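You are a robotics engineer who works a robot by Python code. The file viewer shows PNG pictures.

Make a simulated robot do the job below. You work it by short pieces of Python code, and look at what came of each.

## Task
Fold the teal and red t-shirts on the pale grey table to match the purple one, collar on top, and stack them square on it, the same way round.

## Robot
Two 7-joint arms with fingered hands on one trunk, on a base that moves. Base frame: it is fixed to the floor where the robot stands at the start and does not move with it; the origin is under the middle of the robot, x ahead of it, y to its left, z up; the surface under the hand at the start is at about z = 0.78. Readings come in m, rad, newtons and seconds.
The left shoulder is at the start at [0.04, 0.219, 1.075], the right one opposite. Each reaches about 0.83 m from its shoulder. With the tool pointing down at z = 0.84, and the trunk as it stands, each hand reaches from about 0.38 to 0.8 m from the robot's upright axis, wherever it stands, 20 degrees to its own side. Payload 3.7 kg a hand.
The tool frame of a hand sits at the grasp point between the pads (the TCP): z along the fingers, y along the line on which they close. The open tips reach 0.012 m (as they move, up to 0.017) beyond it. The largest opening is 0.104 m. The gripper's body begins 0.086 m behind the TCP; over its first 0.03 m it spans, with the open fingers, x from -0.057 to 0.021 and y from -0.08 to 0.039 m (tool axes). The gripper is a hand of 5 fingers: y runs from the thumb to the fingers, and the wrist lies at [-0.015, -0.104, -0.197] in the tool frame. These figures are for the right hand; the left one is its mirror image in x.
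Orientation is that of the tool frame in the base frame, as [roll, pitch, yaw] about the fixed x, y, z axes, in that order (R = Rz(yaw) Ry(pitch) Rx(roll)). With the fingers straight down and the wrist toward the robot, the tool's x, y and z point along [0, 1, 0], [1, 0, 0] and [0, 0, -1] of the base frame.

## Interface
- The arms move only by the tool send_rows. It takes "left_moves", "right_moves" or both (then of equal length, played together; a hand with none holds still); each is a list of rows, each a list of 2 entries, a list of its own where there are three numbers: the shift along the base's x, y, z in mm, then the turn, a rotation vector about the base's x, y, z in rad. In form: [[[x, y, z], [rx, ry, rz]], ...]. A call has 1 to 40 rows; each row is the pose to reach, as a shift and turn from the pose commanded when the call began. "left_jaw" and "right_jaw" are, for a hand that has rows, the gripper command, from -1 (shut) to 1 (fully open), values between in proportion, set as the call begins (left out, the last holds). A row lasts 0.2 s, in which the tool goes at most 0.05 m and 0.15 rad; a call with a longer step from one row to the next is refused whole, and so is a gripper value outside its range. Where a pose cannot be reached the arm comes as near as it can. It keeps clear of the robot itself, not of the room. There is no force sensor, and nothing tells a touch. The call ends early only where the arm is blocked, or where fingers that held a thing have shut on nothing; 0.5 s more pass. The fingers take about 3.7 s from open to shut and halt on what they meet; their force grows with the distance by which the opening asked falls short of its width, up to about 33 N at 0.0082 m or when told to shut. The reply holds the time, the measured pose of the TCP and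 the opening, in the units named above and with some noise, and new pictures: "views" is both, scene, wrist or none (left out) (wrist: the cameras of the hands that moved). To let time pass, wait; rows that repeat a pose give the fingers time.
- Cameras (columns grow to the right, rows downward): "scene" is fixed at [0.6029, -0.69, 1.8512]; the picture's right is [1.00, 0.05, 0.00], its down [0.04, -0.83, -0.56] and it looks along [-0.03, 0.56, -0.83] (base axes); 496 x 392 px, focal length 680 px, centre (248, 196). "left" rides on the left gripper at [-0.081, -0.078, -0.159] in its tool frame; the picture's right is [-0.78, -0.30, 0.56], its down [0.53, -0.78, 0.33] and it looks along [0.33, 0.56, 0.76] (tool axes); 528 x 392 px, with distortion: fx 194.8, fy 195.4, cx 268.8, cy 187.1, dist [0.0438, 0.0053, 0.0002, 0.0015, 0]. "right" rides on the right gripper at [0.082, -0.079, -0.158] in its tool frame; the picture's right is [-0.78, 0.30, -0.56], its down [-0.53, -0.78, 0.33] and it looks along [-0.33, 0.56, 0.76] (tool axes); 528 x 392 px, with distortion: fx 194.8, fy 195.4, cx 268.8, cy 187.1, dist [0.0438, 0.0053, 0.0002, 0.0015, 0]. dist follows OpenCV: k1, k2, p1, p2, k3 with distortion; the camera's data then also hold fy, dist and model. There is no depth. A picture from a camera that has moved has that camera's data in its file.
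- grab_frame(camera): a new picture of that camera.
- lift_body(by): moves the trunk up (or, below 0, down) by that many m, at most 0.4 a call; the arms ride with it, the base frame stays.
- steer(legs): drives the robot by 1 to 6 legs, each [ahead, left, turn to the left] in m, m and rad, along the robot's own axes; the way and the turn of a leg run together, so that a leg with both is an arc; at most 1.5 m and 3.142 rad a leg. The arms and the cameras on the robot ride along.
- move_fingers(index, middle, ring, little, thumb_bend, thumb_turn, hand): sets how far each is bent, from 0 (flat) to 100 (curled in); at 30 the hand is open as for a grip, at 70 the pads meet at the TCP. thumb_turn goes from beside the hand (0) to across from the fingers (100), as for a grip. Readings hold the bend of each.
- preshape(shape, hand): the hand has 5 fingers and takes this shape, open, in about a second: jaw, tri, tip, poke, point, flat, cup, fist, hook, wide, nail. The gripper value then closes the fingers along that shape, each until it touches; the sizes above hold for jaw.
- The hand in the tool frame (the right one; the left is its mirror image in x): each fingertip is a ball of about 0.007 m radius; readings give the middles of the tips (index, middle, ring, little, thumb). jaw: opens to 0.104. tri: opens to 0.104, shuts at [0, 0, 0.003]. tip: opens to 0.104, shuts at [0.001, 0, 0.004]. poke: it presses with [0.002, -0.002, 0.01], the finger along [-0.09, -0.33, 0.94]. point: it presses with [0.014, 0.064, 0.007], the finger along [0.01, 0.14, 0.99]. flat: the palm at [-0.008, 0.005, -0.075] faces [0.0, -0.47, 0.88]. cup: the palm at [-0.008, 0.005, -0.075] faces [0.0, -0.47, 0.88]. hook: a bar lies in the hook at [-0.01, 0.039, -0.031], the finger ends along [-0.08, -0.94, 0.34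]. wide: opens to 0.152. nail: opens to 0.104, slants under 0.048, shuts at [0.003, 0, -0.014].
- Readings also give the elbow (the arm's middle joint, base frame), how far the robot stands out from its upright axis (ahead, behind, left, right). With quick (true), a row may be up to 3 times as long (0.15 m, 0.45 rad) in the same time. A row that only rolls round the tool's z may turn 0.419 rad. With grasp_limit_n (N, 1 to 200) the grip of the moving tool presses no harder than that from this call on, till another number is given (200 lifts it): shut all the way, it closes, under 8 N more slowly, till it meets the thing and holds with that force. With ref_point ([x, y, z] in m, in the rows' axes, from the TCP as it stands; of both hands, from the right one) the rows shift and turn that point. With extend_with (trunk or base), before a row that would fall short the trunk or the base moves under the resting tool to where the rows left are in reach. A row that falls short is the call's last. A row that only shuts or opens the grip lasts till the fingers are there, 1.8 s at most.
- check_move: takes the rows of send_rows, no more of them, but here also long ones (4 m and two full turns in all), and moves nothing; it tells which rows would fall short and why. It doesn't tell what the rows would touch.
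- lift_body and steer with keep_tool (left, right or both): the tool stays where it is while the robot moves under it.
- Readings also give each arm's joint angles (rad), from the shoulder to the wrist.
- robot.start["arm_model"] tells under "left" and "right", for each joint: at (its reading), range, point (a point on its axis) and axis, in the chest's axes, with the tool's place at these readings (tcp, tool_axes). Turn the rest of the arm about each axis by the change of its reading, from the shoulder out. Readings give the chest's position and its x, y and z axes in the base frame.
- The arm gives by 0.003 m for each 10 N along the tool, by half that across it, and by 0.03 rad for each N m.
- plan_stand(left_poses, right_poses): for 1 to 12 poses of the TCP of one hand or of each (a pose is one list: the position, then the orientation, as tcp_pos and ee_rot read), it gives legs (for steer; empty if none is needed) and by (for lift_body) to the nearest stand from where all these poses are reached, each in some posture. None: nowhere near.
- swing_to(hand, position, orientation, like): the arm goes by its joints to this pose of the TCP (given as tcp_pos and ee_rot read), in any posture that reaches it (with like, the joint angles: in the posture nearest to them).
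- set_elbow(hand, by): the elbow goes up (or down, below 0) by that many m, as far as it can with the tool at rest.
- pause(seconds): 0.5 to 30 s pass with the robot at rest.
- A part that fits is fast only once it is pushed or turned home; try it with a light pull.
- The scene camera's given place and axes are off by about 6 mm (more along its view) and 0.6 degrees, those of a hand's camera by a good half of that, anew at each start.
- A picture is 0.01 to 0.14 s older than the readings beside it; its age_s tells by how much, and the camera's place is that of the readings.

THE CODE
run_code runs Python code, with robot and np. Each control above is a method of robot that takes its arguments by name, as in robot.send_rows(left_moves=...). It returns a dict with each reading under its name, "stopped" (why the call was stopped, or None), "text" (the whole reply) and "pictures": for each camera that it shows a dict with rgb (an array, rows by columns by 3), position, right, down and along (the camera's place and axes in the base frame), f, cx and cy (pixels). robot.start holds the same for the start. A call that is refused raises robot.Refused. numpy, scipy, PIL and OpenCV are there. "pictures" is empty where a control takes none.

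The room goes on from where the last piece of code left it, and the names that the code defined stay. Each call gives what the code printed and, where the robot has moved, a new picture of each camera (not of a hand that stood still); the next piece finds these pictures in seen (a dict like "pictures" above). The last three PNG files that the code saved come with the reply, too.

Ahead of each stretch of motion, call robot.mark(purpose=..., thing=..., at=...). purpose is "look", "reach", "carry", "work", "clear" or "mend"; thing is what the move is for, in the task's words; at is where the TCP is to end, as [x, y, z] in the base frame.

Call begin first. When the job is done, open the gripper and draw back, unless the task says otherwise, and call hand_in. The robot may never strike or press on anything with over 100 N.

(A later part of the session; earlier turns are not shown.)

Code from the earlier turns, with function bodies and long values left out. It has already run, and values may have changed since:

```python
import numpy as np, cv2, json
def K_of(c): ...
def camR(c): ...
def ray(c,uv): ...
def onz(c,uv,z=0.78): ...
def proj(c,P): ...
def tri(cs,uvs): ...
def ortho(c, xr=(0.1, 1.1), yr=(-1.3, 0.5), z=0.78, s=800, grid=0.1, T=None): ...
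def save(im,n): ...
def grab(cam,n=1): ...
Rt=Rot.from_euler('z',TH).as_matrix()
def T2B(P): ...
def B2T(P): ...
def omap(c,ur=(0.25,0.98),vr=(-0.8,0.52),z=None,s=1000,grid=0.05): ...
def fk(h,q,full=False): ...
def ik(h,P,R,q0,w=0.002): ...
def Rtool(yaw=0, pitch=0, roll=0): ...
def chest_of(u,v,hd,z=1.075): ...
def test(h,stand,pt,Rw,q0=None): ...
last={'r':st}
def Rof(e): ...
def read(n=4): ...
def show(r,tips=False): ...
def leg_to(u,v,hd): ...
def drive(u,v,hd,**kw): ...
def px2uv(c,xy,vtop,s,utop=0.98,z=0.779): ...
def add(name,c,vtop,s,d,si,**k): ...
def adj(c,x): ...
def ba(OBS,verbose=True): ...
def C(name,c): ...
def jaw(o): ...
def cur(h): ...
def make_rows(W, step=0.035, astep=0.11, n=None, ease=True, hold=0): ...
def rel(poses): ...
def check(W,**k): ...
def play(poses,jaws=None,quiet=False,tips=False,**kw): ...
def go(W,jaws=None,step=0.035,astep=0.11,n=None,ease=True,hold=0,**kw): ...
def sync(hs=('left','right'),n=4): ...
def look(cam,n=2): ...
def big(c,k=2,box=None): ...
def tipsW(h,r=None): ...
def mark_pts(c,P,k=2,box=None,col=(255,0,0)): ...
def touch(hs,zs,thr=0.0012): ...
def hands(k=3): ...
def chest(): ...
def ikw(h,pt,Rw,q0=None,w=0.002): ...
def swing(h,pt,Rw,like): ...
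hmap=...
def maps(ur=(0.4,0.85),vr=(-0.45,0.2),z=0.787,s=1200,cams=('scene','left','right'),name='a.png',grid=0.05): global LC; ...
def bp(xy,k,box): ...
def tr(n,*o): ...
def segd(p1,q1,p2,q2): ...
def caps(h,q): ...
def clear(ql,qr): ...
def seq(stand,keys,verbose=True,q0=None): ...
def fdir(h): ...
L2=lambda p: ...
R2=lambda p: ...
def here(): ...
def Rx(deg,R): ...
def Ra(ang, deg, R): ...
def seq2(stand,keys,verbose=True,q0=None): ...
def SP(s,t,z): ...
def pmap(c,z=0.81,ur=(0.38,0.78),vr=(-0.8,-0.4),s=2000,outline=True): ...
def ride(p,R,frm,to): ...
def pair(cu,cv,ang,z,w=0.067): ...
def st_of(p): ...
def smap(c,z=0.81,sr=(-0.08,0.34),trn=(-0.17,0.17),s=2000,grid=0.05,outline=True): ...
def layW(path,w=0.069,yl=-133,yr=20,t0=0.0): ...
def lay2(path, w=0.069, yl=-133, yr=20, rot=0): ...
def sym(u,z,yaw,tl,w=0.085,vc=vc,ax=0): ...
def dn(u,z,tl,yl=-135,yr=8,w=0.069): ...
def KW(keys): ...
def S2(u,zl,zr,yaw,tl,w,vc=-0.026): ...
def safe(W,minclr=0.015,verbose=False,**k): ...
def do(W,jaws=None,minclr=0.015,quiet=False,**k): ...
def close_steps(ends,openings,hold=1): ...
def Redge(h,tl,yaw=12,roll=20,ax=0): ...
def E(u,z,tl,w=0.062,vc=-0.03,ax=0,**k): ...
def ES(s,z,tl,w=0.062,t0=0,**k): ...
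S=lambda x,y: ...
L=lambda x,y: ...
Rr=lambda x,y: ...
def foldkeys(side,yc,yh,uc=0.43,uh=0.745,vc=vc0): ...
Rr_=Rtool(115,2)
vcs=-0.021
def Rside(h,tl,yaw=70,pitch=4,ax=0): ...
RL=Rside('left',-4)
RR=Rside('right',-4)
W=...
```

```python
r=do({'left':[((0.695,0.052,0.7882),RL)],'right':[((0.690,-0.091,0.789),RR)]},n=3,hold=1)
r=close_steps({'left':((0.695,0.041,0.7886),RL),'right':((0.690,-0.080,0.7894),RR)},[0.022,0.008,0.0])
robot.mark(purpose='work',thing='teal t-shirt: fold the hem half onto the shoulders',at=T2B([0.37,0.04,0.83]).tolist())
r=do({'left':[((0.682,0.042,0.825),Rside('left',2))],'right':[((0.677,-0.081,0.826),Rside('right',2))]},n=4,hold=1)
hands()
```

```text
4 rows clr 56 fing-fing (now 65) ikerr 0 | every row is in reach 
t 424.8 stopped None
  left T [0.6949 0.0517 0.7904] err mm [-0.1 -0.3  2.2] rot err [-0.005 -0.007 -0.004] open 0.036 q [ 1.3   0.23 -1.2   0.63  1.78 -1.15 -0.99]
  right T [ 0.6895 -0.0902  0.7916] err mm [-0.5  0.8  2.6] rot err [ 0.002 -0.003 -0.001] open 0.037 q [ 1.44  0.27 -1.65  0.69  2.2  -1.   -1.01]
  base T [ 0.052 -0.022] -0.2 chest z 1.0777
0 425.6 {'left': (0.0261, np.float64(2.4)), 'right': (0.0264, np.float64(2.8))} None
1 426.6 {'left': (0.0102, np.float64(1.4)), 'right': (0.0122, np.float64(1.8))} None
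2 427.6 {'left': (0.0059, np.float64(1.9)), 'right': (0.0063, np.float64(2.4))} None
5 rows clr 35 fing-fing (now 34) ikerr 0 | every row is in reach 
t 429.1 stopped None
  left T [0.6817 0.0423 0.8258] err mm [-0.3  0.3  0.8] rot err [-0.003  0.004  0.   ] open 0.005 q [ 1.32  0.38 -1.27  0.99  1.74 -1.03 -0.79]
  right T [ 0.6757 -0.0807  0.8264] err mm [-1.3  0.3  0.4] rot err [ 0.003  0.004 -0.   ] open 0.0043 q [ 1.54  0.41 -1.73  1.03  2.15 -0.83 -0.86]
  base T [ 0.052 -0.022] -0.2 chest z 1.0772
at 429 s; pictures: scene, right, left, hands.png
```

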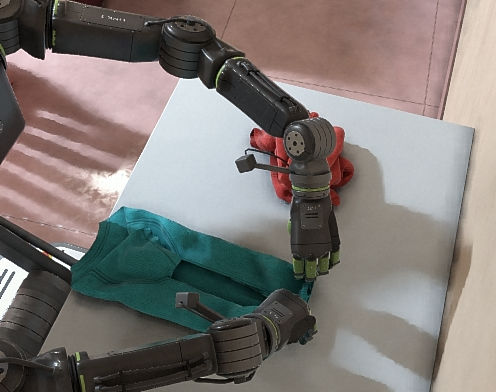

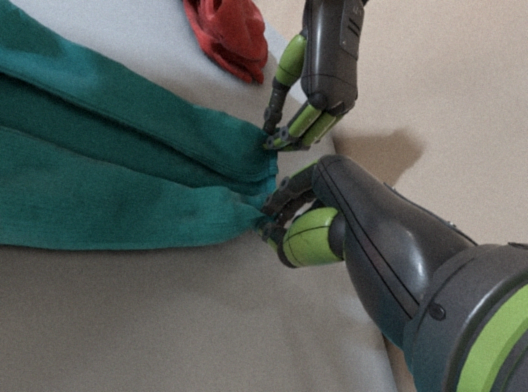

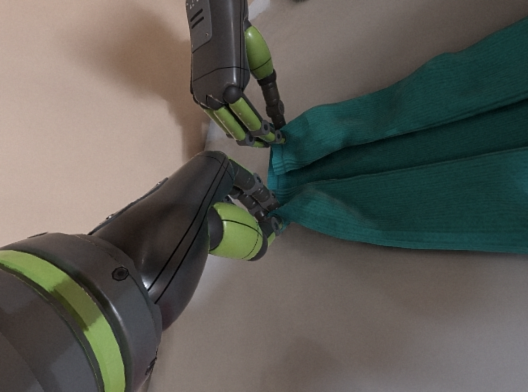

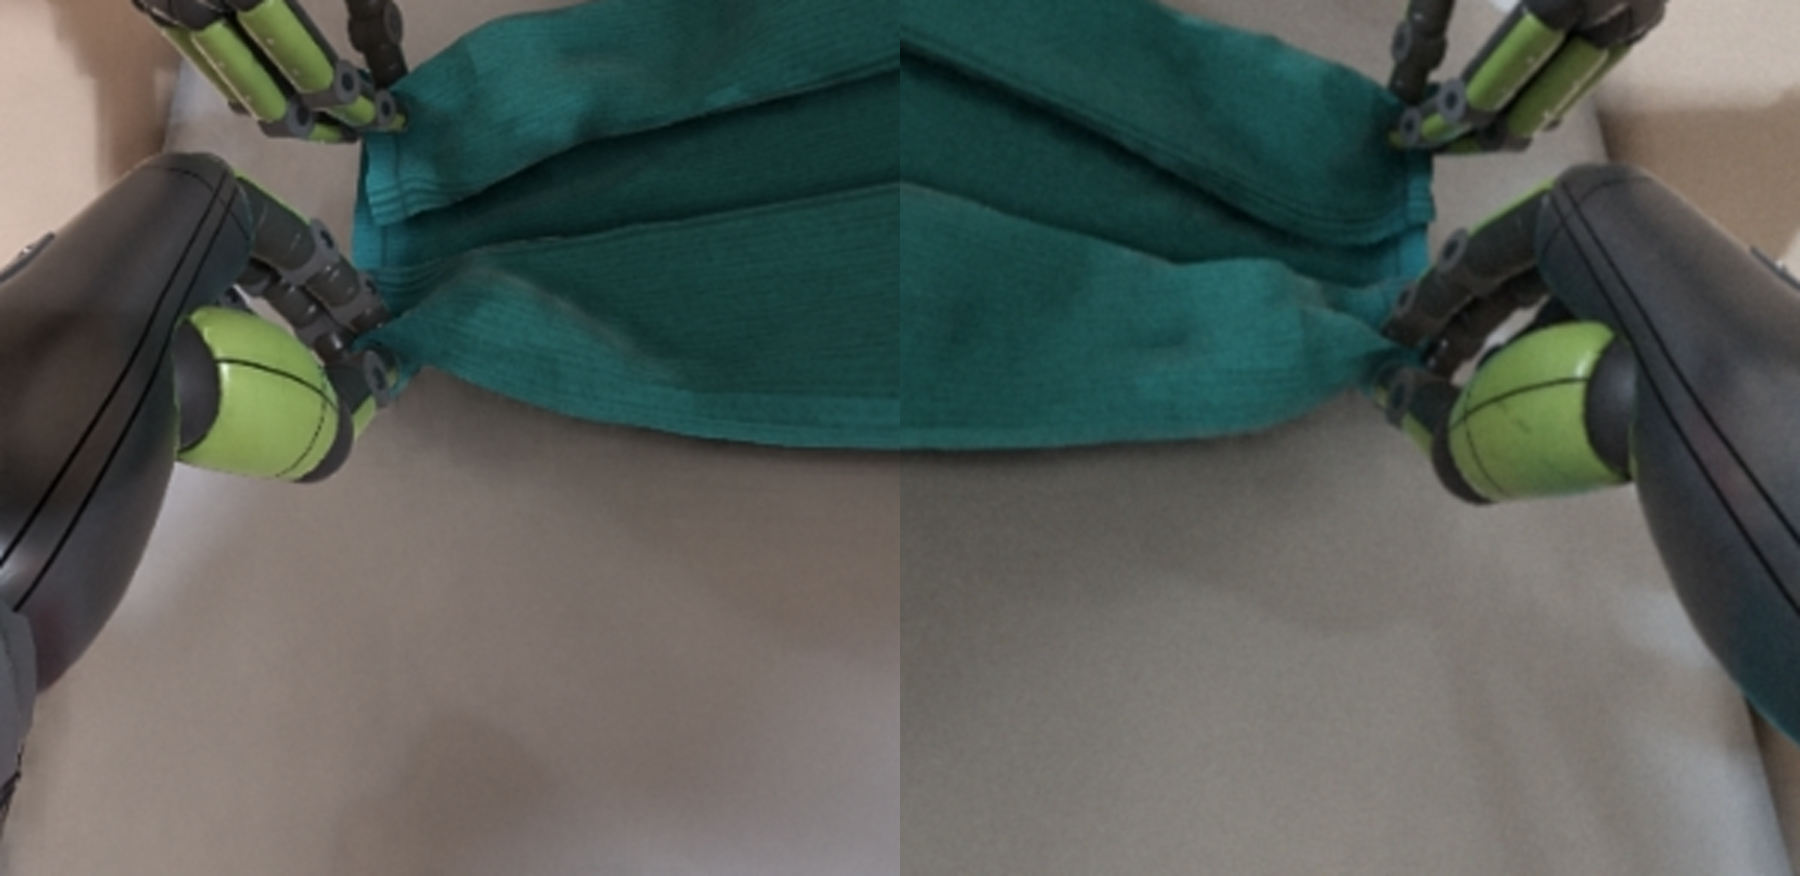

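```python
def HF(u,z,tl,vc,w=0.0615,du=0.0025,**k):
    return [((u+du,vc+w,z),Rside('left',tl,**k)),((u-du,vc-w,z),Rside('right',tl,**k))]
ks=[HF(0.637,0.882,18,-0.019),HF(0.585,0.928,34,-0.018),HF(0.545,0.948,44,-0.017)]
r=do(KW(ks),step=0.025,astep=0.09,hold=0)
r=robot.steer(legs=[leg_to(-0.14,-0.02,0)],keep_tool='both'); last['r']=r; show(r)
save(np.hstack([big(grab('scene',2),3,(20,130,350,392)),big(grab('left',2),2)[:784].repeat(1,0)[:784] if False else cv2.resize(grab('left',2)['rgb'],(1058,786))]),'a.png')
```

```text
11 rows clr 36 fing-fing (now 36) ikerr 0 | every row is in reach 
t 431.9 stopped None
  left T [0.5473 0.0451 0.9494] err mm [-0.2  0.6  1.4] rot err [-0.001  0.003  0.002] open 0.0023 q [ 1.26  0.89 -1.25  2.24  0.7  -0.81  0.05]
  right T [ 0.5412 -0.0781  0.9484] err mm [-1.3  0.4  0.4] rot err [ 0.002 -0.001  0.002] open 0.0023 q [ 1.74  0.89 -1.8   2.25  0.49 -0.64  0.48]
  base T [ 0.052 -0.022] -0.2 chest z 1.0776
t 436.4 stopped None
  left T [0.549  0.0449 0.9485] err mm [1.5 0.4 0.5] rot err [-0.001  0.002  0.005] open 0.0023 q [ 1.46  0.57 -1.41  1.39  1.3  -0.48 -0.61]
  right T [ 0.5424 -0.0789  0.9482] err mm [-0.1 -0.4  0.2] rot err [ 0.001  0.002 -0.003] open 0.0013 q [ 1.94  0.48 -2.21  1.43  0.99 -0.03  0.22]
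  base T [-0.135 -0.018] -0.1 chest z 1.0769
at 437 s; pictures: scene, right, left
```

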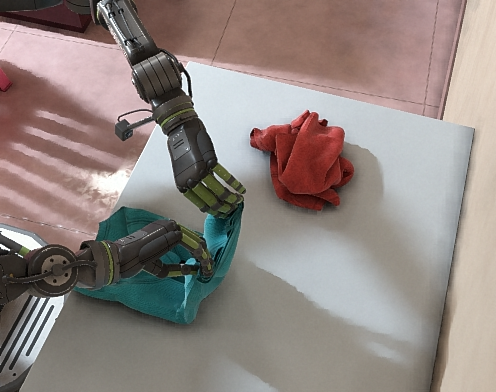

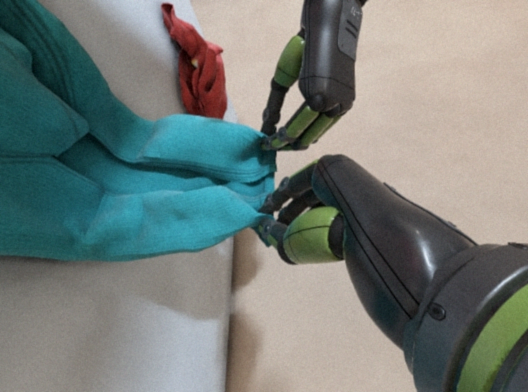

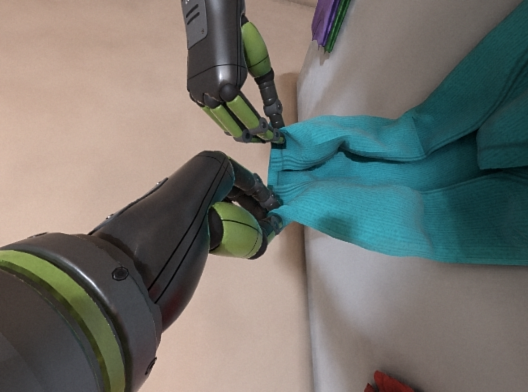

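```python
def tblclr(h,q,stand):
    c,Rc=chest_of(*stand); best=(9,'')
    for n,a,b,rad in caps(h,q):
        if n=='fing': continue
        for t in np.linspace(0,1,9):
            p=B2T(Rc@(a+t*(b-a))+c); du=max(0,0.31-p[0]); dz=max(0,p[2]-0.778)
            d=np.hypot(du,dz)-rad
            if d<best[0]: best=(round(float(d),3),h[0]+n)
    return best
def seq3(stand,keys,q0=None,verbose=True):
    q=dict(q0 or {h:np.array(last['r'][h+'_joint angles']) for h in ['left','right']}); res=[]
    for k in keys:
        es_=[];tc=[]
        for h,(pt,R) in zip(['left','right'],k):
            q[h],e,el=test(h,stand,pt,R,q[h]); es_.append(round(e*1000)); tc.append(tblclr(h,q[h],stand))
        c=clear(q['left'],q['right'])
        res.append((max(es_),c[0],min(tc)[0]))
        if verbose: print(np.round(k[0][0],3),'e',es_,'clr %.0f'%(c[0]*1000),c[1],'tbl',min(tc),'ql',np.round(q['left'],1),'qr',np.round(q['right'],1))
    res=np.array(res); return (int(res[:,0].max()),round(float(res[:,1].min()),3),round(float(res[:,2].min()),3)),q
ks=[HF(0.50,0.945,60,-0.016),HF(0.44,0.905,78,-0.015),HF(0.385,0.85,92,-0.014),HF(0.37,0.83,100,-0.014)]
print(seq3(here(),ks)[0])
maps(ur=(0.25,0.62),vr=(-0.2,0.2),z=0.785,s=1500,name='a.png')
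```

```text
[0.502 0.046 0.945] e [0, 0] clr 36 fing-fing tbl (0.121, 'lcam') ql [ 1.1  0.7 -1.1  1.7  0.6 -0.5 -0.4] qr [ 1.4  0.7 -1.6  1.7  0.2 -0.4  0.3]
[0.442 0.046 0.905] e [0, 0] clr 36 fing-fing tbl (0.043, 'lcam') ql [ 0.5  0.6 -0.7  1.9  0.1 -0.3 -0.6] qr [ 0.8  0.7 -1.1  1.9 -0.6 -0.4  0.4]
[0.388 0.048 0.85 ] e [0, 0] clr 36 fing-fing tbl (0.033, 'lpalm') ql [ 0.1  0.4 -0.6  1.9 -0.   0.1 -0.8] qr [ 0.7  0.8 -1.4  1.9 -1.5 -0.6  1. ]
[0.372 0.048 0.83 ] e [0, 0] clr 36 fing-fing tbl (0.009, 'lpalm') ql [ 0.1  0.4 -0.5  1.8 -0.1  0.4 -0.9] qr [ 0.7  0.7 -1.5  1.8 -1.8 -0.8  1.2]
(0, 0.036, 0.009)
at 437 s; pictures: a.png
```

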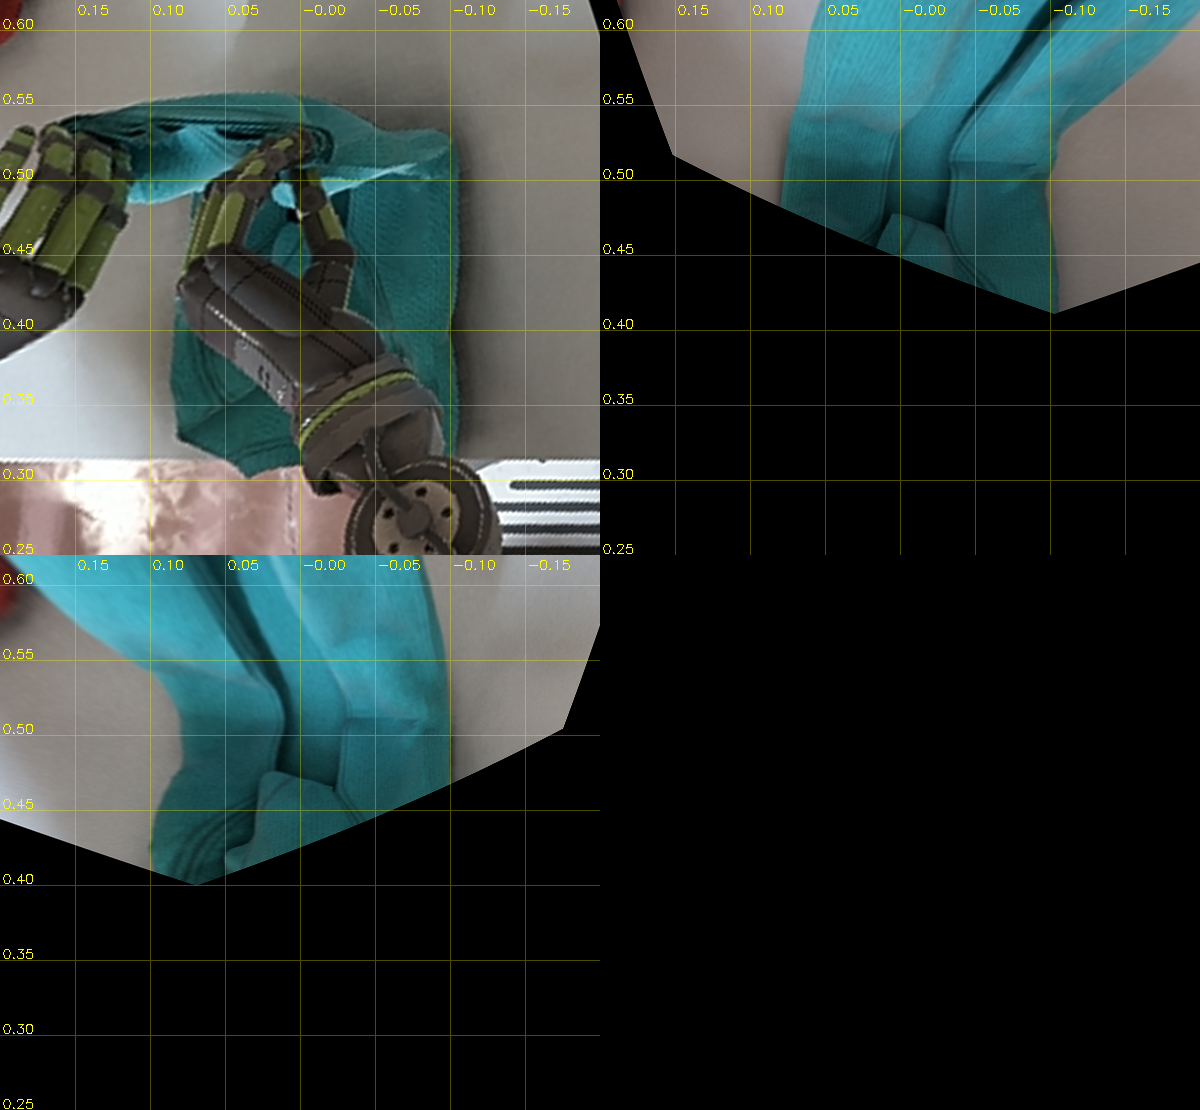

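```python
ks=[HF(0.497,0.942,60,-0.016),HF(0.44,0.903,77,-0.015),HF(0.392,0.852,90,-0.014)]
r=do(KW(ks),step=0.022,astep=0.08,hold=1)
LC={k:look(k,3) for k in ['scene','left','right']}
save(np.hstack([omap(LC['scene'],(0.22,0.62),(-0.2,0.2),0.785,1800),big(LC['scene'],4,(20,170,260,350))]),'a.png')
```

```text
14 rows clr 36 fing-fing (now 37) ikerr 0 | every row is in reach 
t 439.8 stopped None
  left T [0.3951 0.0477 0.8532] err mm [0.6 0.2 1.2] rot err [-0.001  0.003  0.004] open 0.0023 q [ 0.15  0.44 -0.55  1.88 -0.46  0.07 -0.37]
  right T [ 0.388  -0.0756  0.8525] err mm [-1.5 -0.1  0.5] rot err [ 0.005 -0.001 -0.003] open 0.0013 q [ 0.09  0.35 -0.47  1.89 -1.15  0.12  0.24]
  base T [-0.135 -0.018] -0.1 chest z 1.077
at 440 s; pictures: scene, right, left, a.png
```

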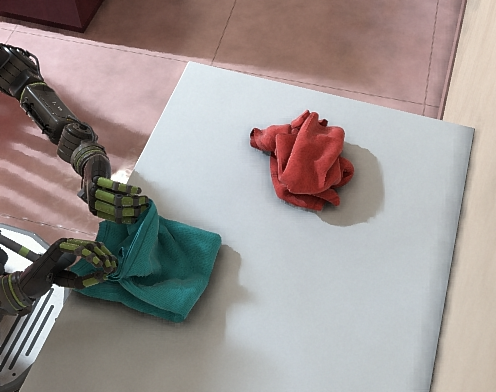

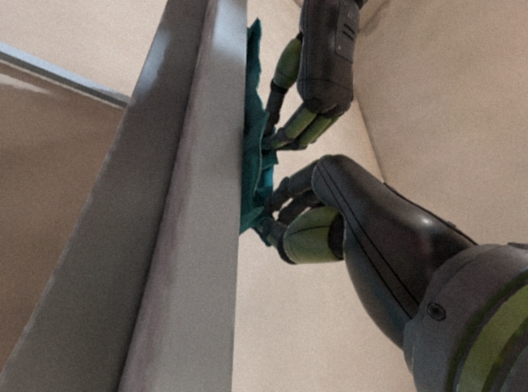

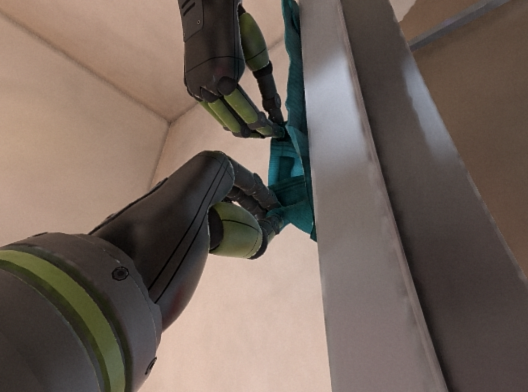

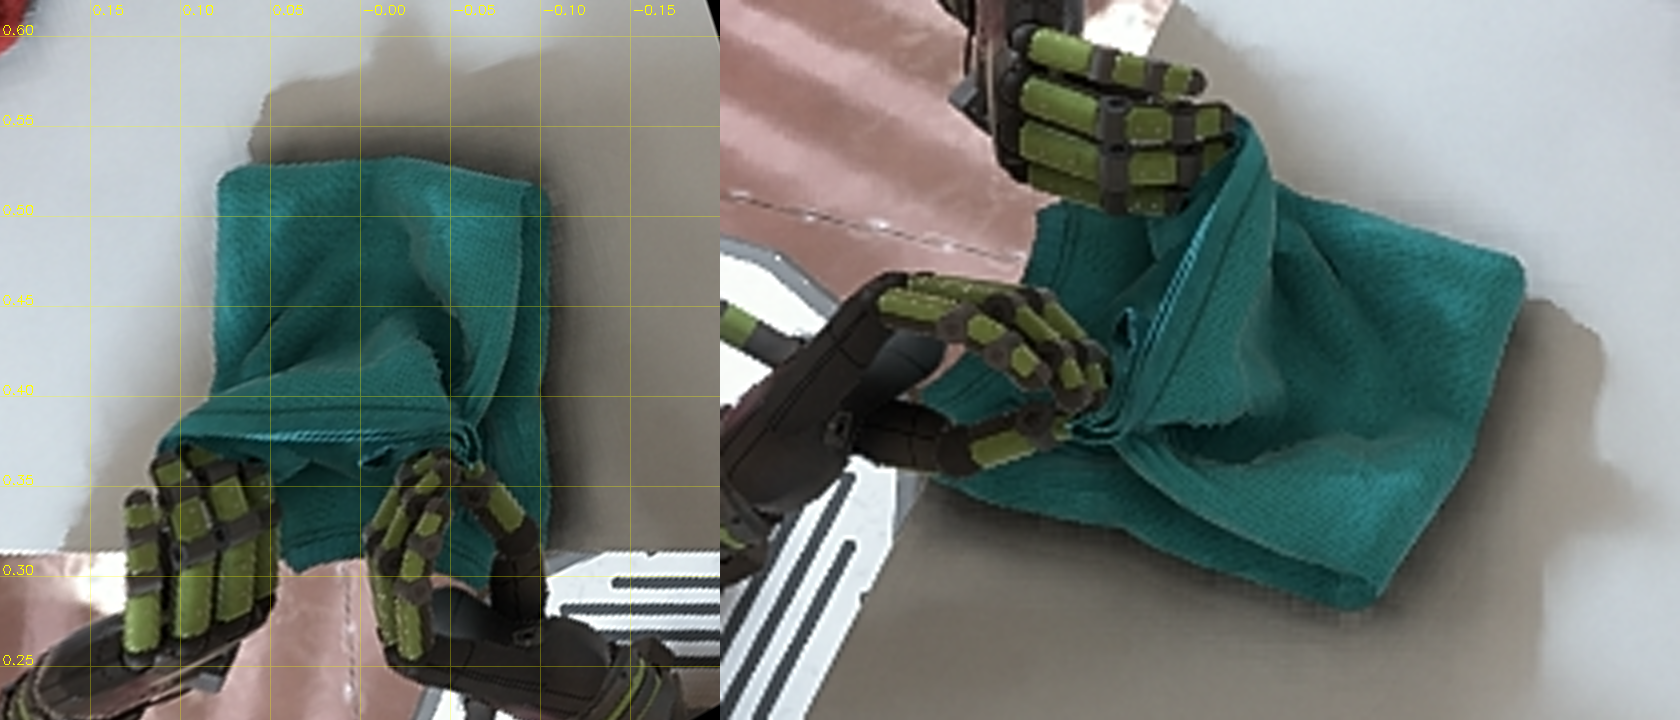

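```python
ks=[HF(0.372,0.838,93,-0.015),HF(0.354,0.828,96,-0.016)]
print(seq3(here(),ks)[0])
r=do(KW(ks),step=0.012,astep=0.08,hold=1)
LC={k:look(k,3) for k in ['scene']}
save(np.hstack([omap(LC['scene'],(0.22,0.62),(-0.2,0.2),0.785,1800),big(LC['scene'],4,(20,170,260,350))]),'a.png')
```

```text
[0.374 0.046 0.838] e [0, 0] clr 36 fing-fing tbl (0.025, 'lpalm') ql [ 0.   0.4 -0.5  1.9 -0.5  0.2 -0.5] qr [-0.   0.2 -0.3  1.9 -1.1  0.3  0. ]
[0.356 0.046 0.828] e [0, 0] clr 36 fing-fing tbl (0.022, 'lpalm') ql [-0.   0.3 -0.4  1.8 -0.5  0.3 -0.5] qr [-0.1  0.1 -0.3  1.9 -1.   0.4 -0.1]
(0, 0.036, 0.022)
6 rows clr 36 fing-fing (now 37) ikerr 0 | every row is in reach 
t 442.0 stopped None
  left T [0.3572 0.0458 0.8286] err mm [0.7 0.3 0.6] rot err [-0.007  0.003 -0.   ] open 0.0023 q [-0.04  0.31 -0.42  1.85 -0.53  0.3  -0.52]
  right T [ 0.3518 -0.0776  0.8278] err mm [ 0.3 -0.1 -0.2] rot err [ 0.003  0.006 -0.007] open 0.0013 q [-0.13  0.11 -0.24  1.86 -1.08  0.45 -0.11]
  base T [-0.135 -0.018] -0.1 chest z 1.0763
at 442 s; pictures: scene, right, left, a.png
```

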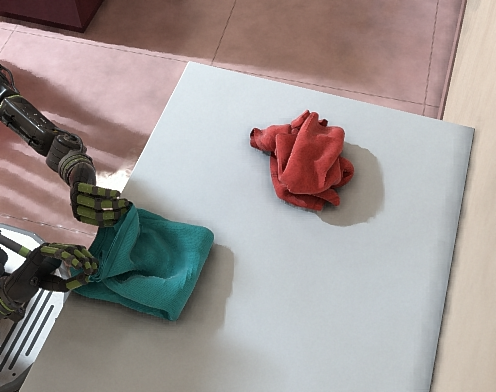

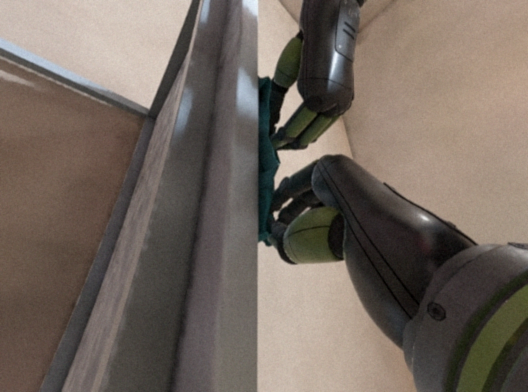

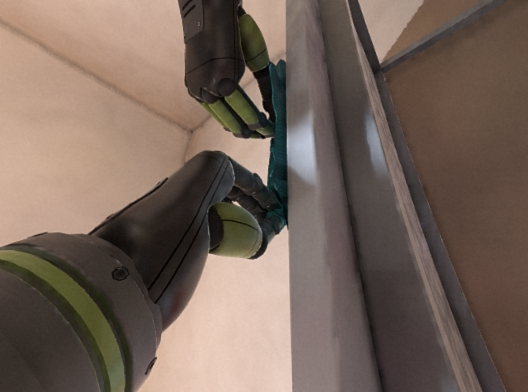

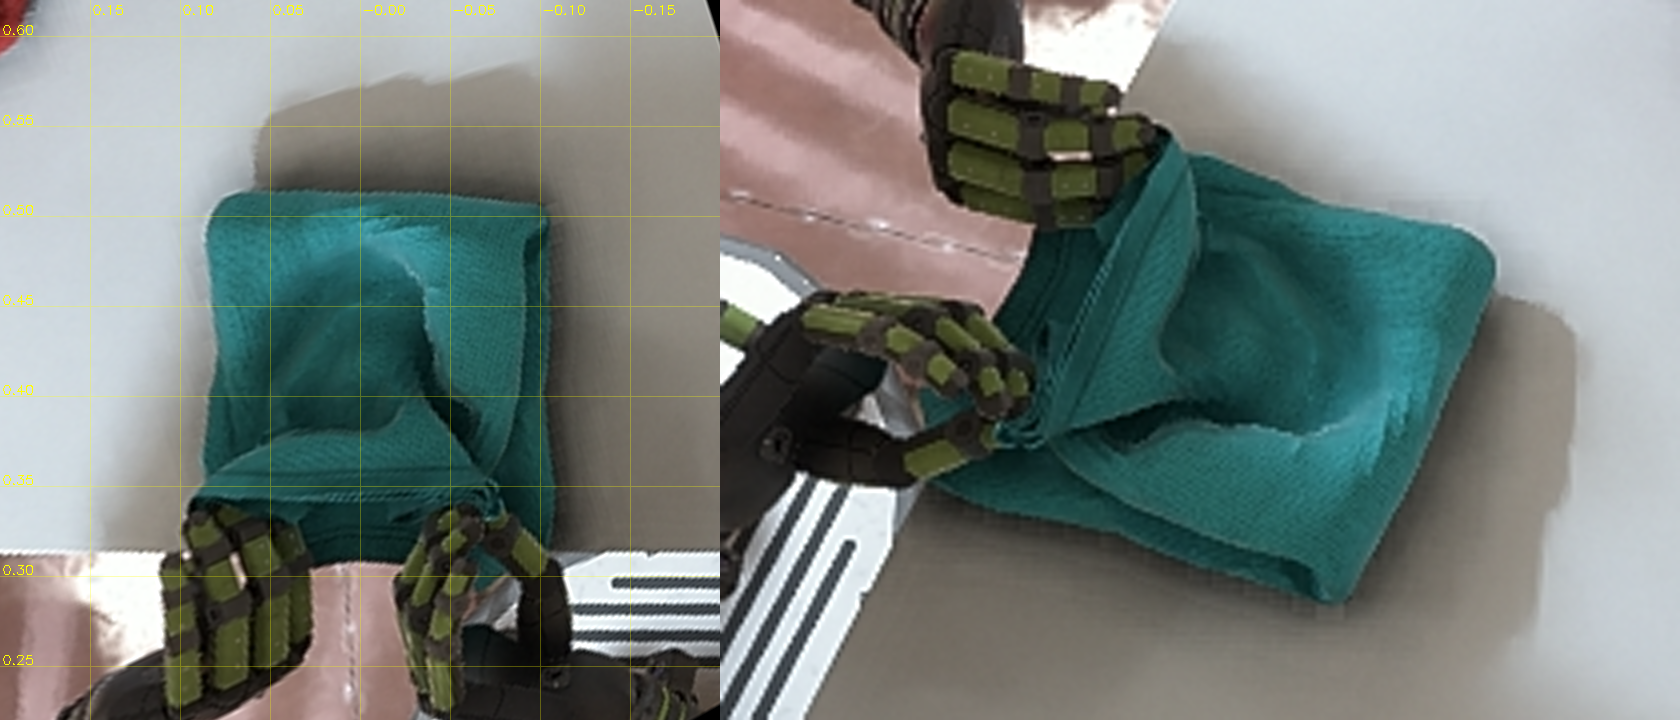

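```python
robot.mark(purpose='clear',thing='teal t-shirt',at=T2B([0.28,0.06,0.85]).tolist())
k=HF(0.352,0.828,96,-0.016,w=0.076)
r=close_steps({'left':k[0],'right':k[1]},[0.016,0.034])
ks=[HF(0.315,0.828,94,-0.016,w=0.078),HF(0.275,0.845,85,-0.016,w=0.08)]
r=do(KW(ks),step=0.02,astep=0.08,hold=1)
LC={k:look(k,3) for k in ['scene']}
save(np.hstack([omap(LC['scene'],(0.22,0.62),(-0.2,0.2),0.785,1800),big(LC['scene'],4,(20,170,260,350))]),'a.png')
```

```text
0 442.7 {'left': (0.0119, np.float64(0.5)), 'right': (0.0125, np.float64(0.8))} None
1 443.7 {'left': (0.0333, np.float64(0.7)), 'right': (0.0333, np.float64(0.6))} None
7 rows clr 66 fing-fing (now 65) ikerr 0 | every row is in reach 
t 446.1 stopped None
  left T [0.2788 0.0644 0.8461] err mm [1.3 0.4 1.1] rot err [-0.006 -0.002  0.003] open 0.0333 q [-0.23  0.54 -0.46  2.23 -0.48 -0.01 -0.41]
  right T [ 0.2716 -0.096   0.8455] err mm [-0.9  0.   0.5] rot err [ 0.003 -0.001 -0.001] open 0.0337 q [-0.25  0.55 -0.48  2.25 -0.93 -0.03  0.03]
  base T [-0.135 -0.018] -0.1 chest z 1.0769
at 446 s; pictures: scene, right, left, a.png
```

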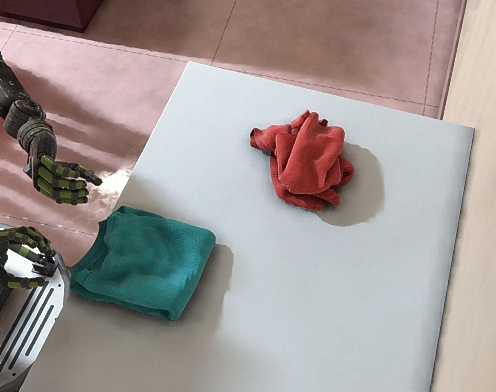

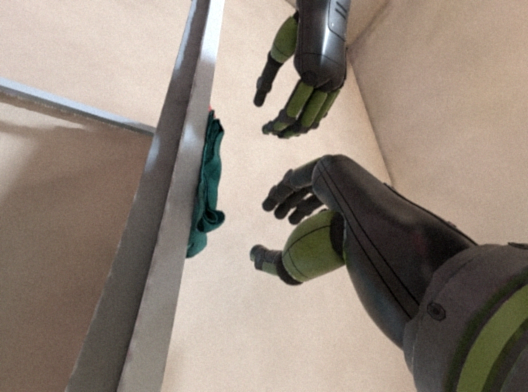

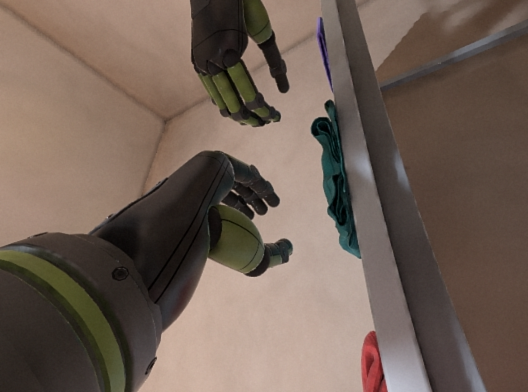

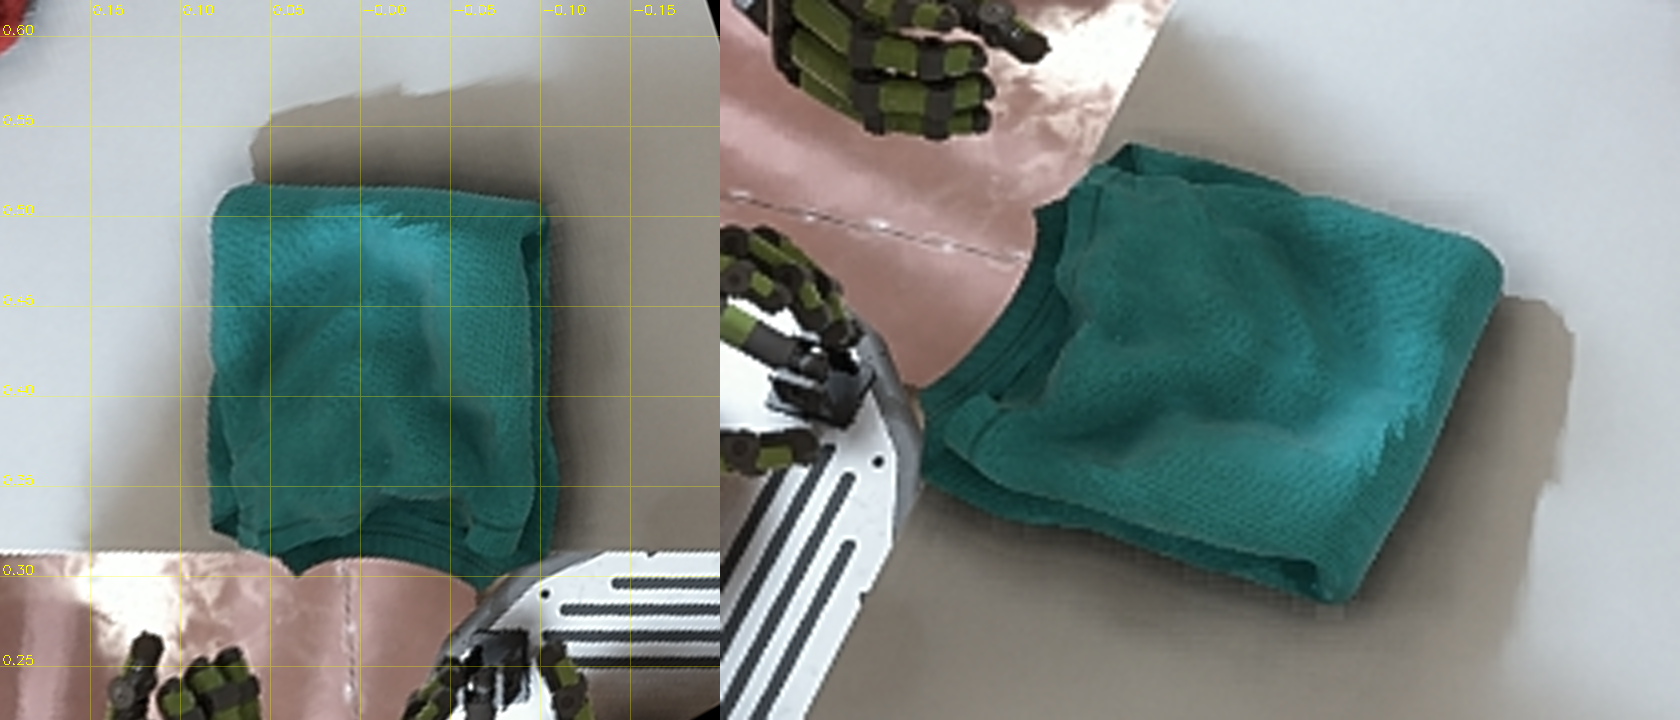

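```python
cl=look('left',3); cr=look('right',3)
save(np.hstack([big(cl,3,(250,60,528,330)),big(cr,3,(30,60,308,330))]),'a.png')
print(B2T(cl['position']),B2T(cr['position']))
def tipsL(h,o):
    yf=(o+0.015)/2; m=1 if h=='right' else -1
    return np.array([0.006*m,yf,0.004]),np.array([-0.011*m,yf,0.004]),np.array([-0.028*m,yf,0.001]),np.array([0,-yf,0.003])
Rt_=Rt
def dT(vec): return Rt.T@np.array(vec)   # base direction -> table direction
def EF(uf,zf,o,tl,w=0.064,vc=-0.014,**k):
    out=[]
    for h,sg in [('left',1),('right',-1)]:
        R=Redge(h,tl,**k); t=tipsL(h,o); f=dT(R@((t[0]+t[1])/2))
        out.append((tuple(np.array([uf,vc+sg*w,zf])-f),R))
    return out
def tipsT(h,pose,o): return np.array([np.array(pose[0])+dT(pose[1]@t) for t in tipsL(h,o)])
plan=[(0.335,0.84,0.1,58),(0.365,0.822,0.1,55),(0.365,0.789,0.08,55),(0.33,0.789,0.04,55),(0.315,0.789,0.02,55),(0.305,0.789,0.005,55)]
for p in plan: print(p,np.round(tipsT('left',EF(*p)[0],p[2]),3).tolist())
for ub in [-0.135,-0.2,-0.26]:
    print(ub,seq3((ub,-0.018,0,1.077),[EF(*p) for p in plan],verbose=True)[0])
```

```text
[0.116 0.122 0.753] [ 0.109 -0.148  0.754]
(0.335, 0.84, 0.1, 58) [[0.332, 0.042, 0.84], [0.338, 0.058, 0.84], [0.343, 0.074, 0.841], [0.281, 0.071, 0.741]]
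(0.365, 0.822, 0.1, 55) [[0.362, 0.042, 0.822], [0.368, 0.058, 0.822], [0.373, 0.074, 0.823], [0.305, 0.071, 0.726]]
(0.365, 0.789, 0.08, 55) [[0.362, 0.042, 0.789], [0.368, 0.058, 0.789], [0.373, 0.074, 0.79], [0.315, 0.067, 0.71]]
(0.33, 0.789, 0.04, 55) [[0.327, 0.042, 0.789], [0.333, 0.058, 0.789], [0.338, 0.074, 0.79], [0.301, 0.059, 0.743]]
(0.315, 0.789, 0.02, 55) [[0.312, 0.042, 0.789], [0.318, 0.058, 0.789], [0.323, 0.074, 0.79], [0.296, 0.055, 0.76]]
(0.305, 0.789, 0.005, 55) [[0.302, 0.042, 0.789], [0.308, 0.058, 0.789], [0.313, 0.074, 0.79], [0.293, 0.052, 0.773]]
[0.304 0.06  0.792] e [0, 0] clr 83 cam-cam tbl (0.047, 'lpalm') ql [-0.3  0.3 -0.3  2.1  0.  -0.   0.1] qr [-0.3  0.2 -0.3  2.1 -0.4 -0.   0.5]
[0.332 0.06  0.776] e [0, 0] clr 84 cam-cam tbl (0.016, 'lpalm') ql [-0.2  0.3 -0.3  2.   0.1 -0.1  0.1] qr [-0.2  0.3 -0.4  2.  -0.4 -0.1  0.6]
[0.337 0.058 0.751] e [0, 0] clr 80 cam-cam tbl (-0.003, 'lpalm') ql [-0.2  0.2 -0.3  1.9  0.1  0.   0.1] qr [-0.2  0.2 -0.4  1.9 -0.4  0.   0.6]
[0.312 0.054 0.768] e [0, 0] clr 72 cam-cam tbl (0.027, 'lpalm') ql [-0.3  0.2 -0.3  2.   0.  -0.   0.1] qr [-0.2  0.2 -0.4  2.  -0.4 -0.   0.5]
[0.302 0.052 0.776] e [0, 0] clr 68 cam-cam tbl (0.04, 'lpalm') ql [-0.3  0.2 -0.3  2.1  0.  -0.1  0.1] qr [-0.3  0.2 -0.4  2.1 -0.4 -0.1  0.5]
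[0.296 0.051 0.783] e [0, 0] clr 65 cam-cam tbl (0.049, 'lpalm') ql [-0.3  0.2 -0.3  2.1  0.  -0.1  0.1] qr [-0.3  0.2 -0.4  2.1 -0.4 -0.1  0.5]
-0.135 (0, 0.065, -0.003)
[0.304 0.06  0.792] e [0, 0] clr 83 cam-cam tbl (0.047, 'lpalm') ql [-0.1  0.3 -0.3  1.9  0.1 -0.1  0.1] qr [-0.1  0.3 -0.4  1.9 -0.4 -0.1  0.6]
[0.332 0.06  0.776] e [0, 0] clr 84 cam-cam tbl (0.016, 'lpalm') ql [ 0.   0.3 -0.4  1.8  0.1 -0.1  0.2] qr [ 0.   0.3 -0.4  1.8 -0.3 -0.1  0.6]
[0.337 0.058 0.751] e [0, 0] clr 80 cam-cam tbl (-0.003, 'lpalm') ql [ 0.   0.2 -0.4  1.7  0.1  0.   0.2] qr [ 0.   0.2 -0.4  1.7 -0.4  0.   0.6]
[0.312 0.054 0.768] e [0, 0] clr 72 cam-cam tbl (0.027, 'lpalm') ql [-0.   0.2 -0.4  1.8  0.1 -0.1  0.1] qr [-0.   0.2 -0.4  1.8 -0.4 -0.1  0.6]
[0.302 0.052 0.776] e [0, 0] clr 68 cam-cam tbl (0.04, 'lpalm') ql [-0.1  0.2 -0.4  1.9  0.1 -0.1  0.1] qr [-0.1  0.2 -0.4  1.9 -0.4 -0.1  0.6]
[0.296 0.051 0.783] e [0, 0] clr 65 cam-cam tbl (0.049, 'lpalm') ql [-0.1  0.2 -0.4  1.9  0.1 -0.1  0.1] qr [-0.1  0.3 -0.4  1.9 -0.4 -0.1  0.6]
-0.2 (0, 0.065, -0.003)
[0.304 0.06  0.792] e [0, 0] clr 83 cam-cam tbl (0.047, 'lpalm') ql [ 0.1  0.3 -0.4  1.7  0.1 -0.   0.2] qr [ 0.1  0.2 -0.4  1.7 -0.3 -0.   0.6]
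[0.332 0.06  0.776] e [0, 0] clr 84 cam-cam tbl (0.016, 'lpalm') ql [ 0.2  0.3 -0.4  1.6  0.1 -0.   0.2] qr [ 0.2  0.2 -0.4  1.6 -0.3 -0.   0.6]
[0.337 0.058 0.751] e [0, 0] clr 80 cam-cam tbl (-0.003, 'lpalm') ql [ 0.2  0.2 -0.4  1.5  0.1  0.   0.2] qr [ 0.2  0.2 -0.4  1.5 -0.3  0.   0.6]
[0.312 0.054 0.768] e [0, 0] clr 72 cam-cam tbl (0.027, 'lpalm') ql [ 0.1  0.2 -0.4  1.6  0.1 -0.   0.2] qr [ 0.2  0.2 -0.4  1.6 -0.3 -0.   0.6]
[0.302 0.052 0.776] e [0, 0] clr 68 cam-cam tbl (0.04, 'lpalm') ql [ 0.1  0.2 -0.4  1.7  0.1 -0.1  0.2] qr [ 0.1  0.2 -0.4  1.7 -0.3 -0.1  0.6]
[0.296 0.051 0.783] e [0, 0] clr 65 cam-cam tbl (0.049, 'lpalm') ql [ 0.1  0.2 -0.4  1.7  0.1 -0.1  0.2] qr [ 0.1  0.2 -0.4  1.7 -0.3 -0.1  0.6]
-0.26 (0, 0.065, -0.003)
at 446 s; pictures: a.png
```

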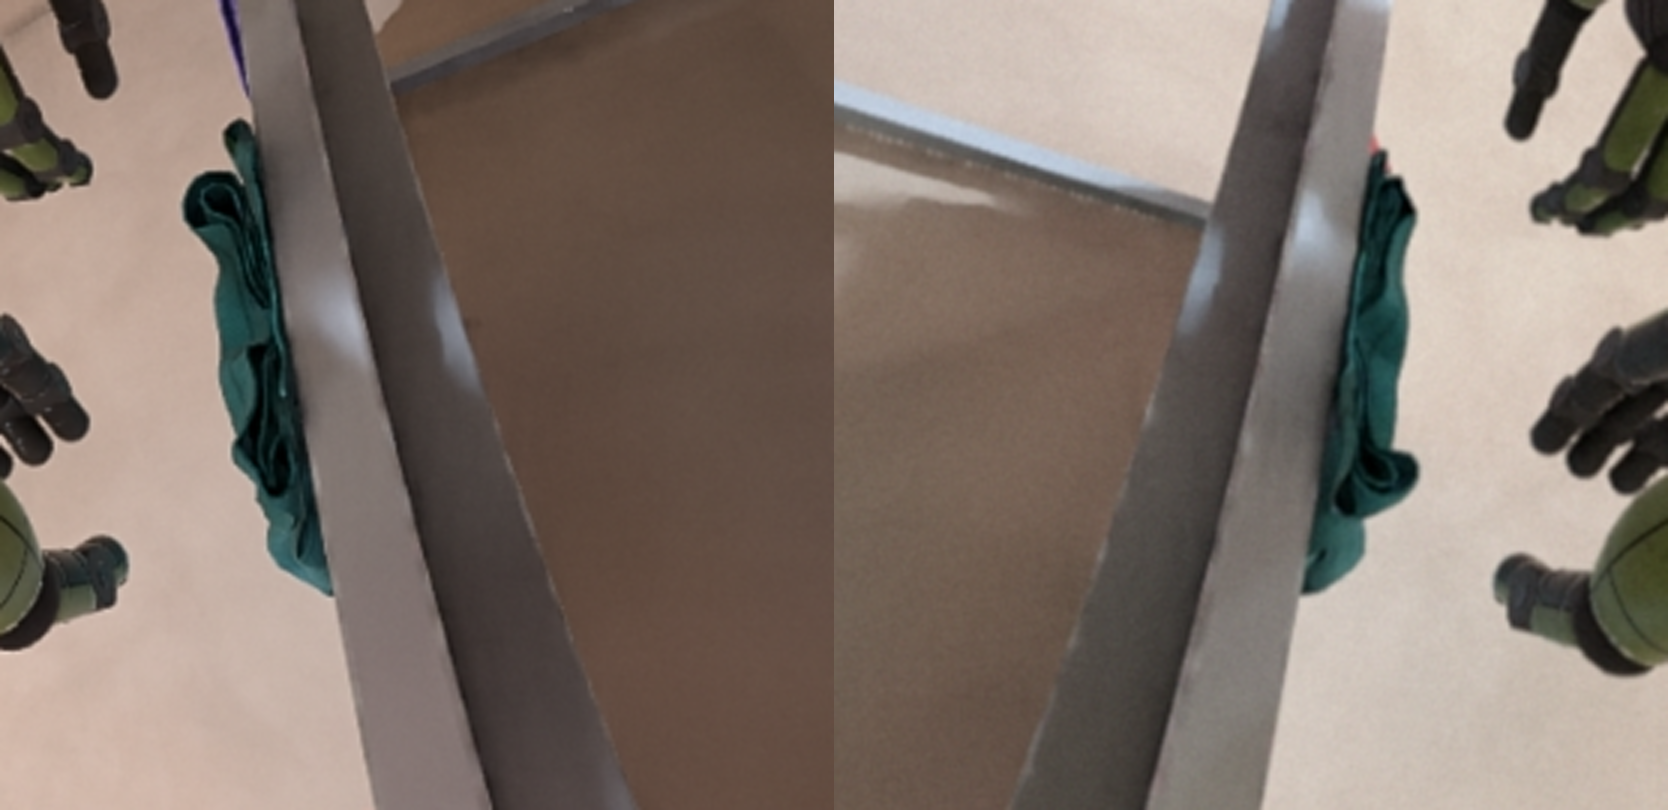

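```python
def rayT(c,uv):
    r=ray(c,uv)[0]; return B2T(c['position']),dT(r)
def atU(c,uv,u):
    p,d=rayT(c,uv); return p+d*(u-p[0])/d[0]
for n,x in [('top',378),('slab bottom',495),('apron bottom',637)]:
    print(n,atU(cl,bp((x,808),3,(250,60)),0.31).round(3),atU(cl,bp((x,808),3,(250,60)),0.35).round(3))
# earlier pose of the left camera (TCP 0.357,0.046,0.8286, tilt 96)
R1=Rside('left',96); R0_=Rof(last['r']['left_ee_rot']); P0=np.array(last['r']['left_tcp_pos'])
c1=dict(cl); D=R1@R0_.T
c1['position']=T2B([0.3572,0.0458,0.8286])+D@(np.array(cl['position'])-P0)
for k in ['right','down','along']: c1[k]=D@np.array(cl[k])
print(B2T(c1['position']))
def inter(c_a,uv_a,c_b,uv_b):
    p,d=rayT(c_a,uv_a); q,e=rayT(c_b,uv_b)
    A=np.array([[d[0],-e[0]],[d[2],-e[2]]]); t=np.linalg.solve(A,[q[0]-p[0],q[2]-p[2]]); return (p+d*t[0])[[0,2]].round(3)
for n,x,uv in [('top',378,(292,390)),('slab bottom',495,(385,390)),('apron bottom',637,(478,390))]:
    print(n,inter(cl,bp((x,808),3,(250,60)),c1,uv))
for st in [(0.11,-0.38,-15,1.077),(0.11,-0.38,-15,1.18),(0.12,-0.39,-8,1.15),(0.12,-0.39,0,1.15)]:
    for tl in [-12,-25,-40]:
        ks=[ES(-0.0,1.0,0,0.064),ES(0.09,0.94,tl*0.6,0.064),ES(0.155,0.85,tl,0.064),ES(0.22,0.85,tl,0.064)]
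        out=[seq3(st,ks[:n],verbose=False)[0] for n in (3,4)]
        print(st,tl,out)
```

```text
top [0.31  0.146 0.775] [0.35  0.151 0.78 ]
slab bottom [0.31  0.143 0.752] [0.35  0.147 0.751]
apron bottom [0.31  0.139 0.728] [0.35  0.142 0.722]
[0.215 0.104 0.707]
top [0.309 0.775]
slab bottom [0.35  0.751]
apron bottom [0.372 0.719]
(0.11, -0.38, -15, 1.077) -12 [(64, 0.069, 0.001), (103, 0.069, 0.001)]
(0.11, -0.38, -15, 1.077) -25 [(79, 0.082, 0.001), (125, 0.082, 0.001)]
(0.11, -0.38, -15, 1.077) -40 [(110, 0.083, 0.001), (155, 0.083, 0.001)]
(0.11, -0.38, -15, 1.18) -12 [(13, 0.063, 0.07), (13, 0.063, 0.07)]
(0.11, -0.38, -15, 1.18) -25 [(13, 0.063, 0.085), (22, 0.051, 0.085)]
(0.11, -0.38, -15, 1.18) -40 [(15, 0.055, 0.085), (53, 0.054, 0.085)]
(0.12, -0.39, -8, 1.15) -12 [(44, 0.054, 0.053), (87, 0.054, 0.053)]
(0.12, -0.39, -8, 1.15) -25 [(64, 0.063, 0.06), (107, 0.063, 0.06)]
(0.12, -0.39, -8, 1.15) -40 [(92, 0.068, 0.06), (134, 0.068, 0.06)]
(0.12, -0.39, 0, 1.15) -12 [(26, 0.063, 0.07), (26, 0.063, 0.07)]
(0.12, -0.39, 0, 1.15) -25 [(26, 0.063, 0.077), (26, 0.063, 0.077)]
(0.12, -0.39, 0, 1.15) -40 [(26, 0.063, 0.077), (26, 0.06, 0.077)]
at 446 s; pictures: none, as the robot has not moved
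```

```python
qs={'left':np.array([1.5,0.7,-1.3,2.0,0.9,-1.4,1.0]),'right':np.array([1.9,0.7,-1.8,2.0,0.9,-1.2,1.0])}
def scan(st,tl,verbose=False,**k):
    ks=[ES(0.16,0.85,tl,0.064,**k),ES(0.19,0.85,tl,0.064,**k),ES(0.22,0.85,tl,0.064,**k)]
    q=qs; o=[]
    for kk in ks:
        a,q=seq3(st,[kk],q,verbose); o.append(a[0])
    ks=[ES(0.13,0.89,tl*0.8,0.064,**k),ES(0.09,0.94,tl*0.5,0.064,**k),ES(0.04,0.98,0,0.064,**k),ES(0.0,1.01,10,0.064,**k),ES(-0.02,1.04,15,0.064,**k)]
    q=seq3(st,[ES(0.16,0.85,tl,0.064,**k)],qs,False)[1]; o2=[]; cl_=9
    for kk in ks:
        a,q=seq3(st,[kk],q,verbose); o2.append(a[0]); cl_=min(cl_,a[1])
    return o,o2,cl_
for st in [(0.11,-0.38,-15,1.077),(0.11,-0.38,-15,1.15),(0.11,-0.38,-15,1.22),(0.12,-0.39,-8,1.15),(0.12,-0.39,0,1.15)]:
    for tl in [-12,-25,-40]:
        print(st,tl,scan(st,tl))
```

```text
(0.11, -0.38, -15, 1.077) -12 ([0, 0, 0], [0, 0, 0, 0, 0], 0.063)
(0.11, -0.38, -15, 1.077) -25 ([0, 0, 13], [0, 0, 0, 0, 0], 0.063)
(0.11, -0.38, -15, 1.077) -40 ([9, 27, 45], [0, 0, 0, 0, 0], 0.063)
(0.11, -0.38, -15, 1.15) -12 ([0, 0, 0], [0, 0, 0, 0, 0], 0.063)
(0.11, -0.38, -15, 1.15) -25 ([0, 1, 18], [0, 0, 0, 0, 0], 0.063)
(0.11, -0.38, -15, 1.15) -40 ([14, 32, 50], [0, 0, 0, 0, 0], 0.063)
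(0.11, -0.38, -15, 1.22) -12 ([0, 0, 5], [0, 0, 0, 0, 0], 0.063)
(0.11, -0.38, -15, 1.22) -25 ([0, 11, 28], [0, 0, 0, 0, 0], 0.063)
(0.11, -0.38, -15, 1.22) -40 ([24, 41, 59], [0, 0, 0, 0, 0], 0.063)
(0.12, -0.39, -8, 1.15) -12 ([0, 0, 0], [0, 0, 0, 0, 0], 0.063)
(0.12, -0.39, -8, 1.15) -25 ([0, 0, 0], [0, 0, 0, 0, 0], 0.063)
(0.12, -0.39, -8, 1.15) -40 ([0, 6, 24], [0, 0, 0, 0, 0], 0.063)
(0.12, -0.39, 0, 1.15) -12 ([0, 0, 0], [0, 0, 0, 0, 0], 0.06)
(0.12, -0.39, 0, 1.15) -25 ([0, 0, 0], [0, 0, 0, 0, 0], 0.06)
(0.12, -0.39, 0, 1.15) -40 ([0, 0, 5], [0, 0, 0, 0, 0], 0.06)
at 446 s; pictures: none, as the robot has not moved
```

```python
robot.mark(purpose='reach',thing='folded teal t-shirt, by its open end',at=T2B([0.34,0.05,0.76]).tolist())
kw=dict(w=0.06,vc=-0.016)
ks=[EF(0.295,0.862,0.095,66,**kw),EF(0.335,0.845,0.095,58,**kw)]
print(seq3(here(),ks)[0])
r=do(KW(ks),jaws={'left':0.095,'right':0.095},step=0.015,astep=0.085,hold=1)
print(B2T(tipsW('left')).round(3),B2T(tipsW('right')).round(3))
hands()
```

```text
[0.272 0.054 0.813] e [0, 0] clr 75 cam-cam tbl (0.084, 'lpalm') ql [-0.4  0.2 -0.3  2.1 -0.   0.2  0. ] qr [-0.4  0.2 -0.3  2.1 -0.4  0.2  0.4]
[0.306 0.054 0.799] e [0, 0] clr 75 cam-cam tbl (0.05, 'lpalm') ql [-0.3  0.2 -0.3  2.1  0.  -0.1  0.1] qr [-0.3  0.2 -0.4  2.1 -0.4 -0.1  0.5]
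(0, 0.075, 0.05)
22 rows clr 74 fing-fing (now 74) ikerr 0 | every row is in reach 
t 450.7 stopped None
  left T [0.3078 0.0542 0.8   ] err mm [2.1 0.4 0.7] rot err [-0.     0.007 -0.002] open 0.095 q [-0.26  0.24 -0.33  2.09  0.04 -0.07  0.09]
  right T [ 0.3049 -0.0863  0.7999] err mm [-0.7 -0.5  0.6] rot err [-0.    -0.001  0.   ] open 0.0941 q [-0.26  0.25 -0.36  2.09 -0.38 -0.07  0.52]
  base T [-0.135 -0.018] -0.1 chest z 1.0769
[[0.335 0.037 0.844]
 [0.341 0.052 0.845]
 [0.343 0.068 0.847]
 [0.336 0.089 0.854]
 [0.285 0.064 0.751]] [[ 0.331 -0.069  0.846]
 [ 0.337 -0.084  0.845]
 [ 0.342 -0.101  0.848]
 [ 0.332 -0.122  0.855]
 [ 0.283 -0.095  0.75 ]]
at 451 s; pictures: scene, right, left, hands.png
```

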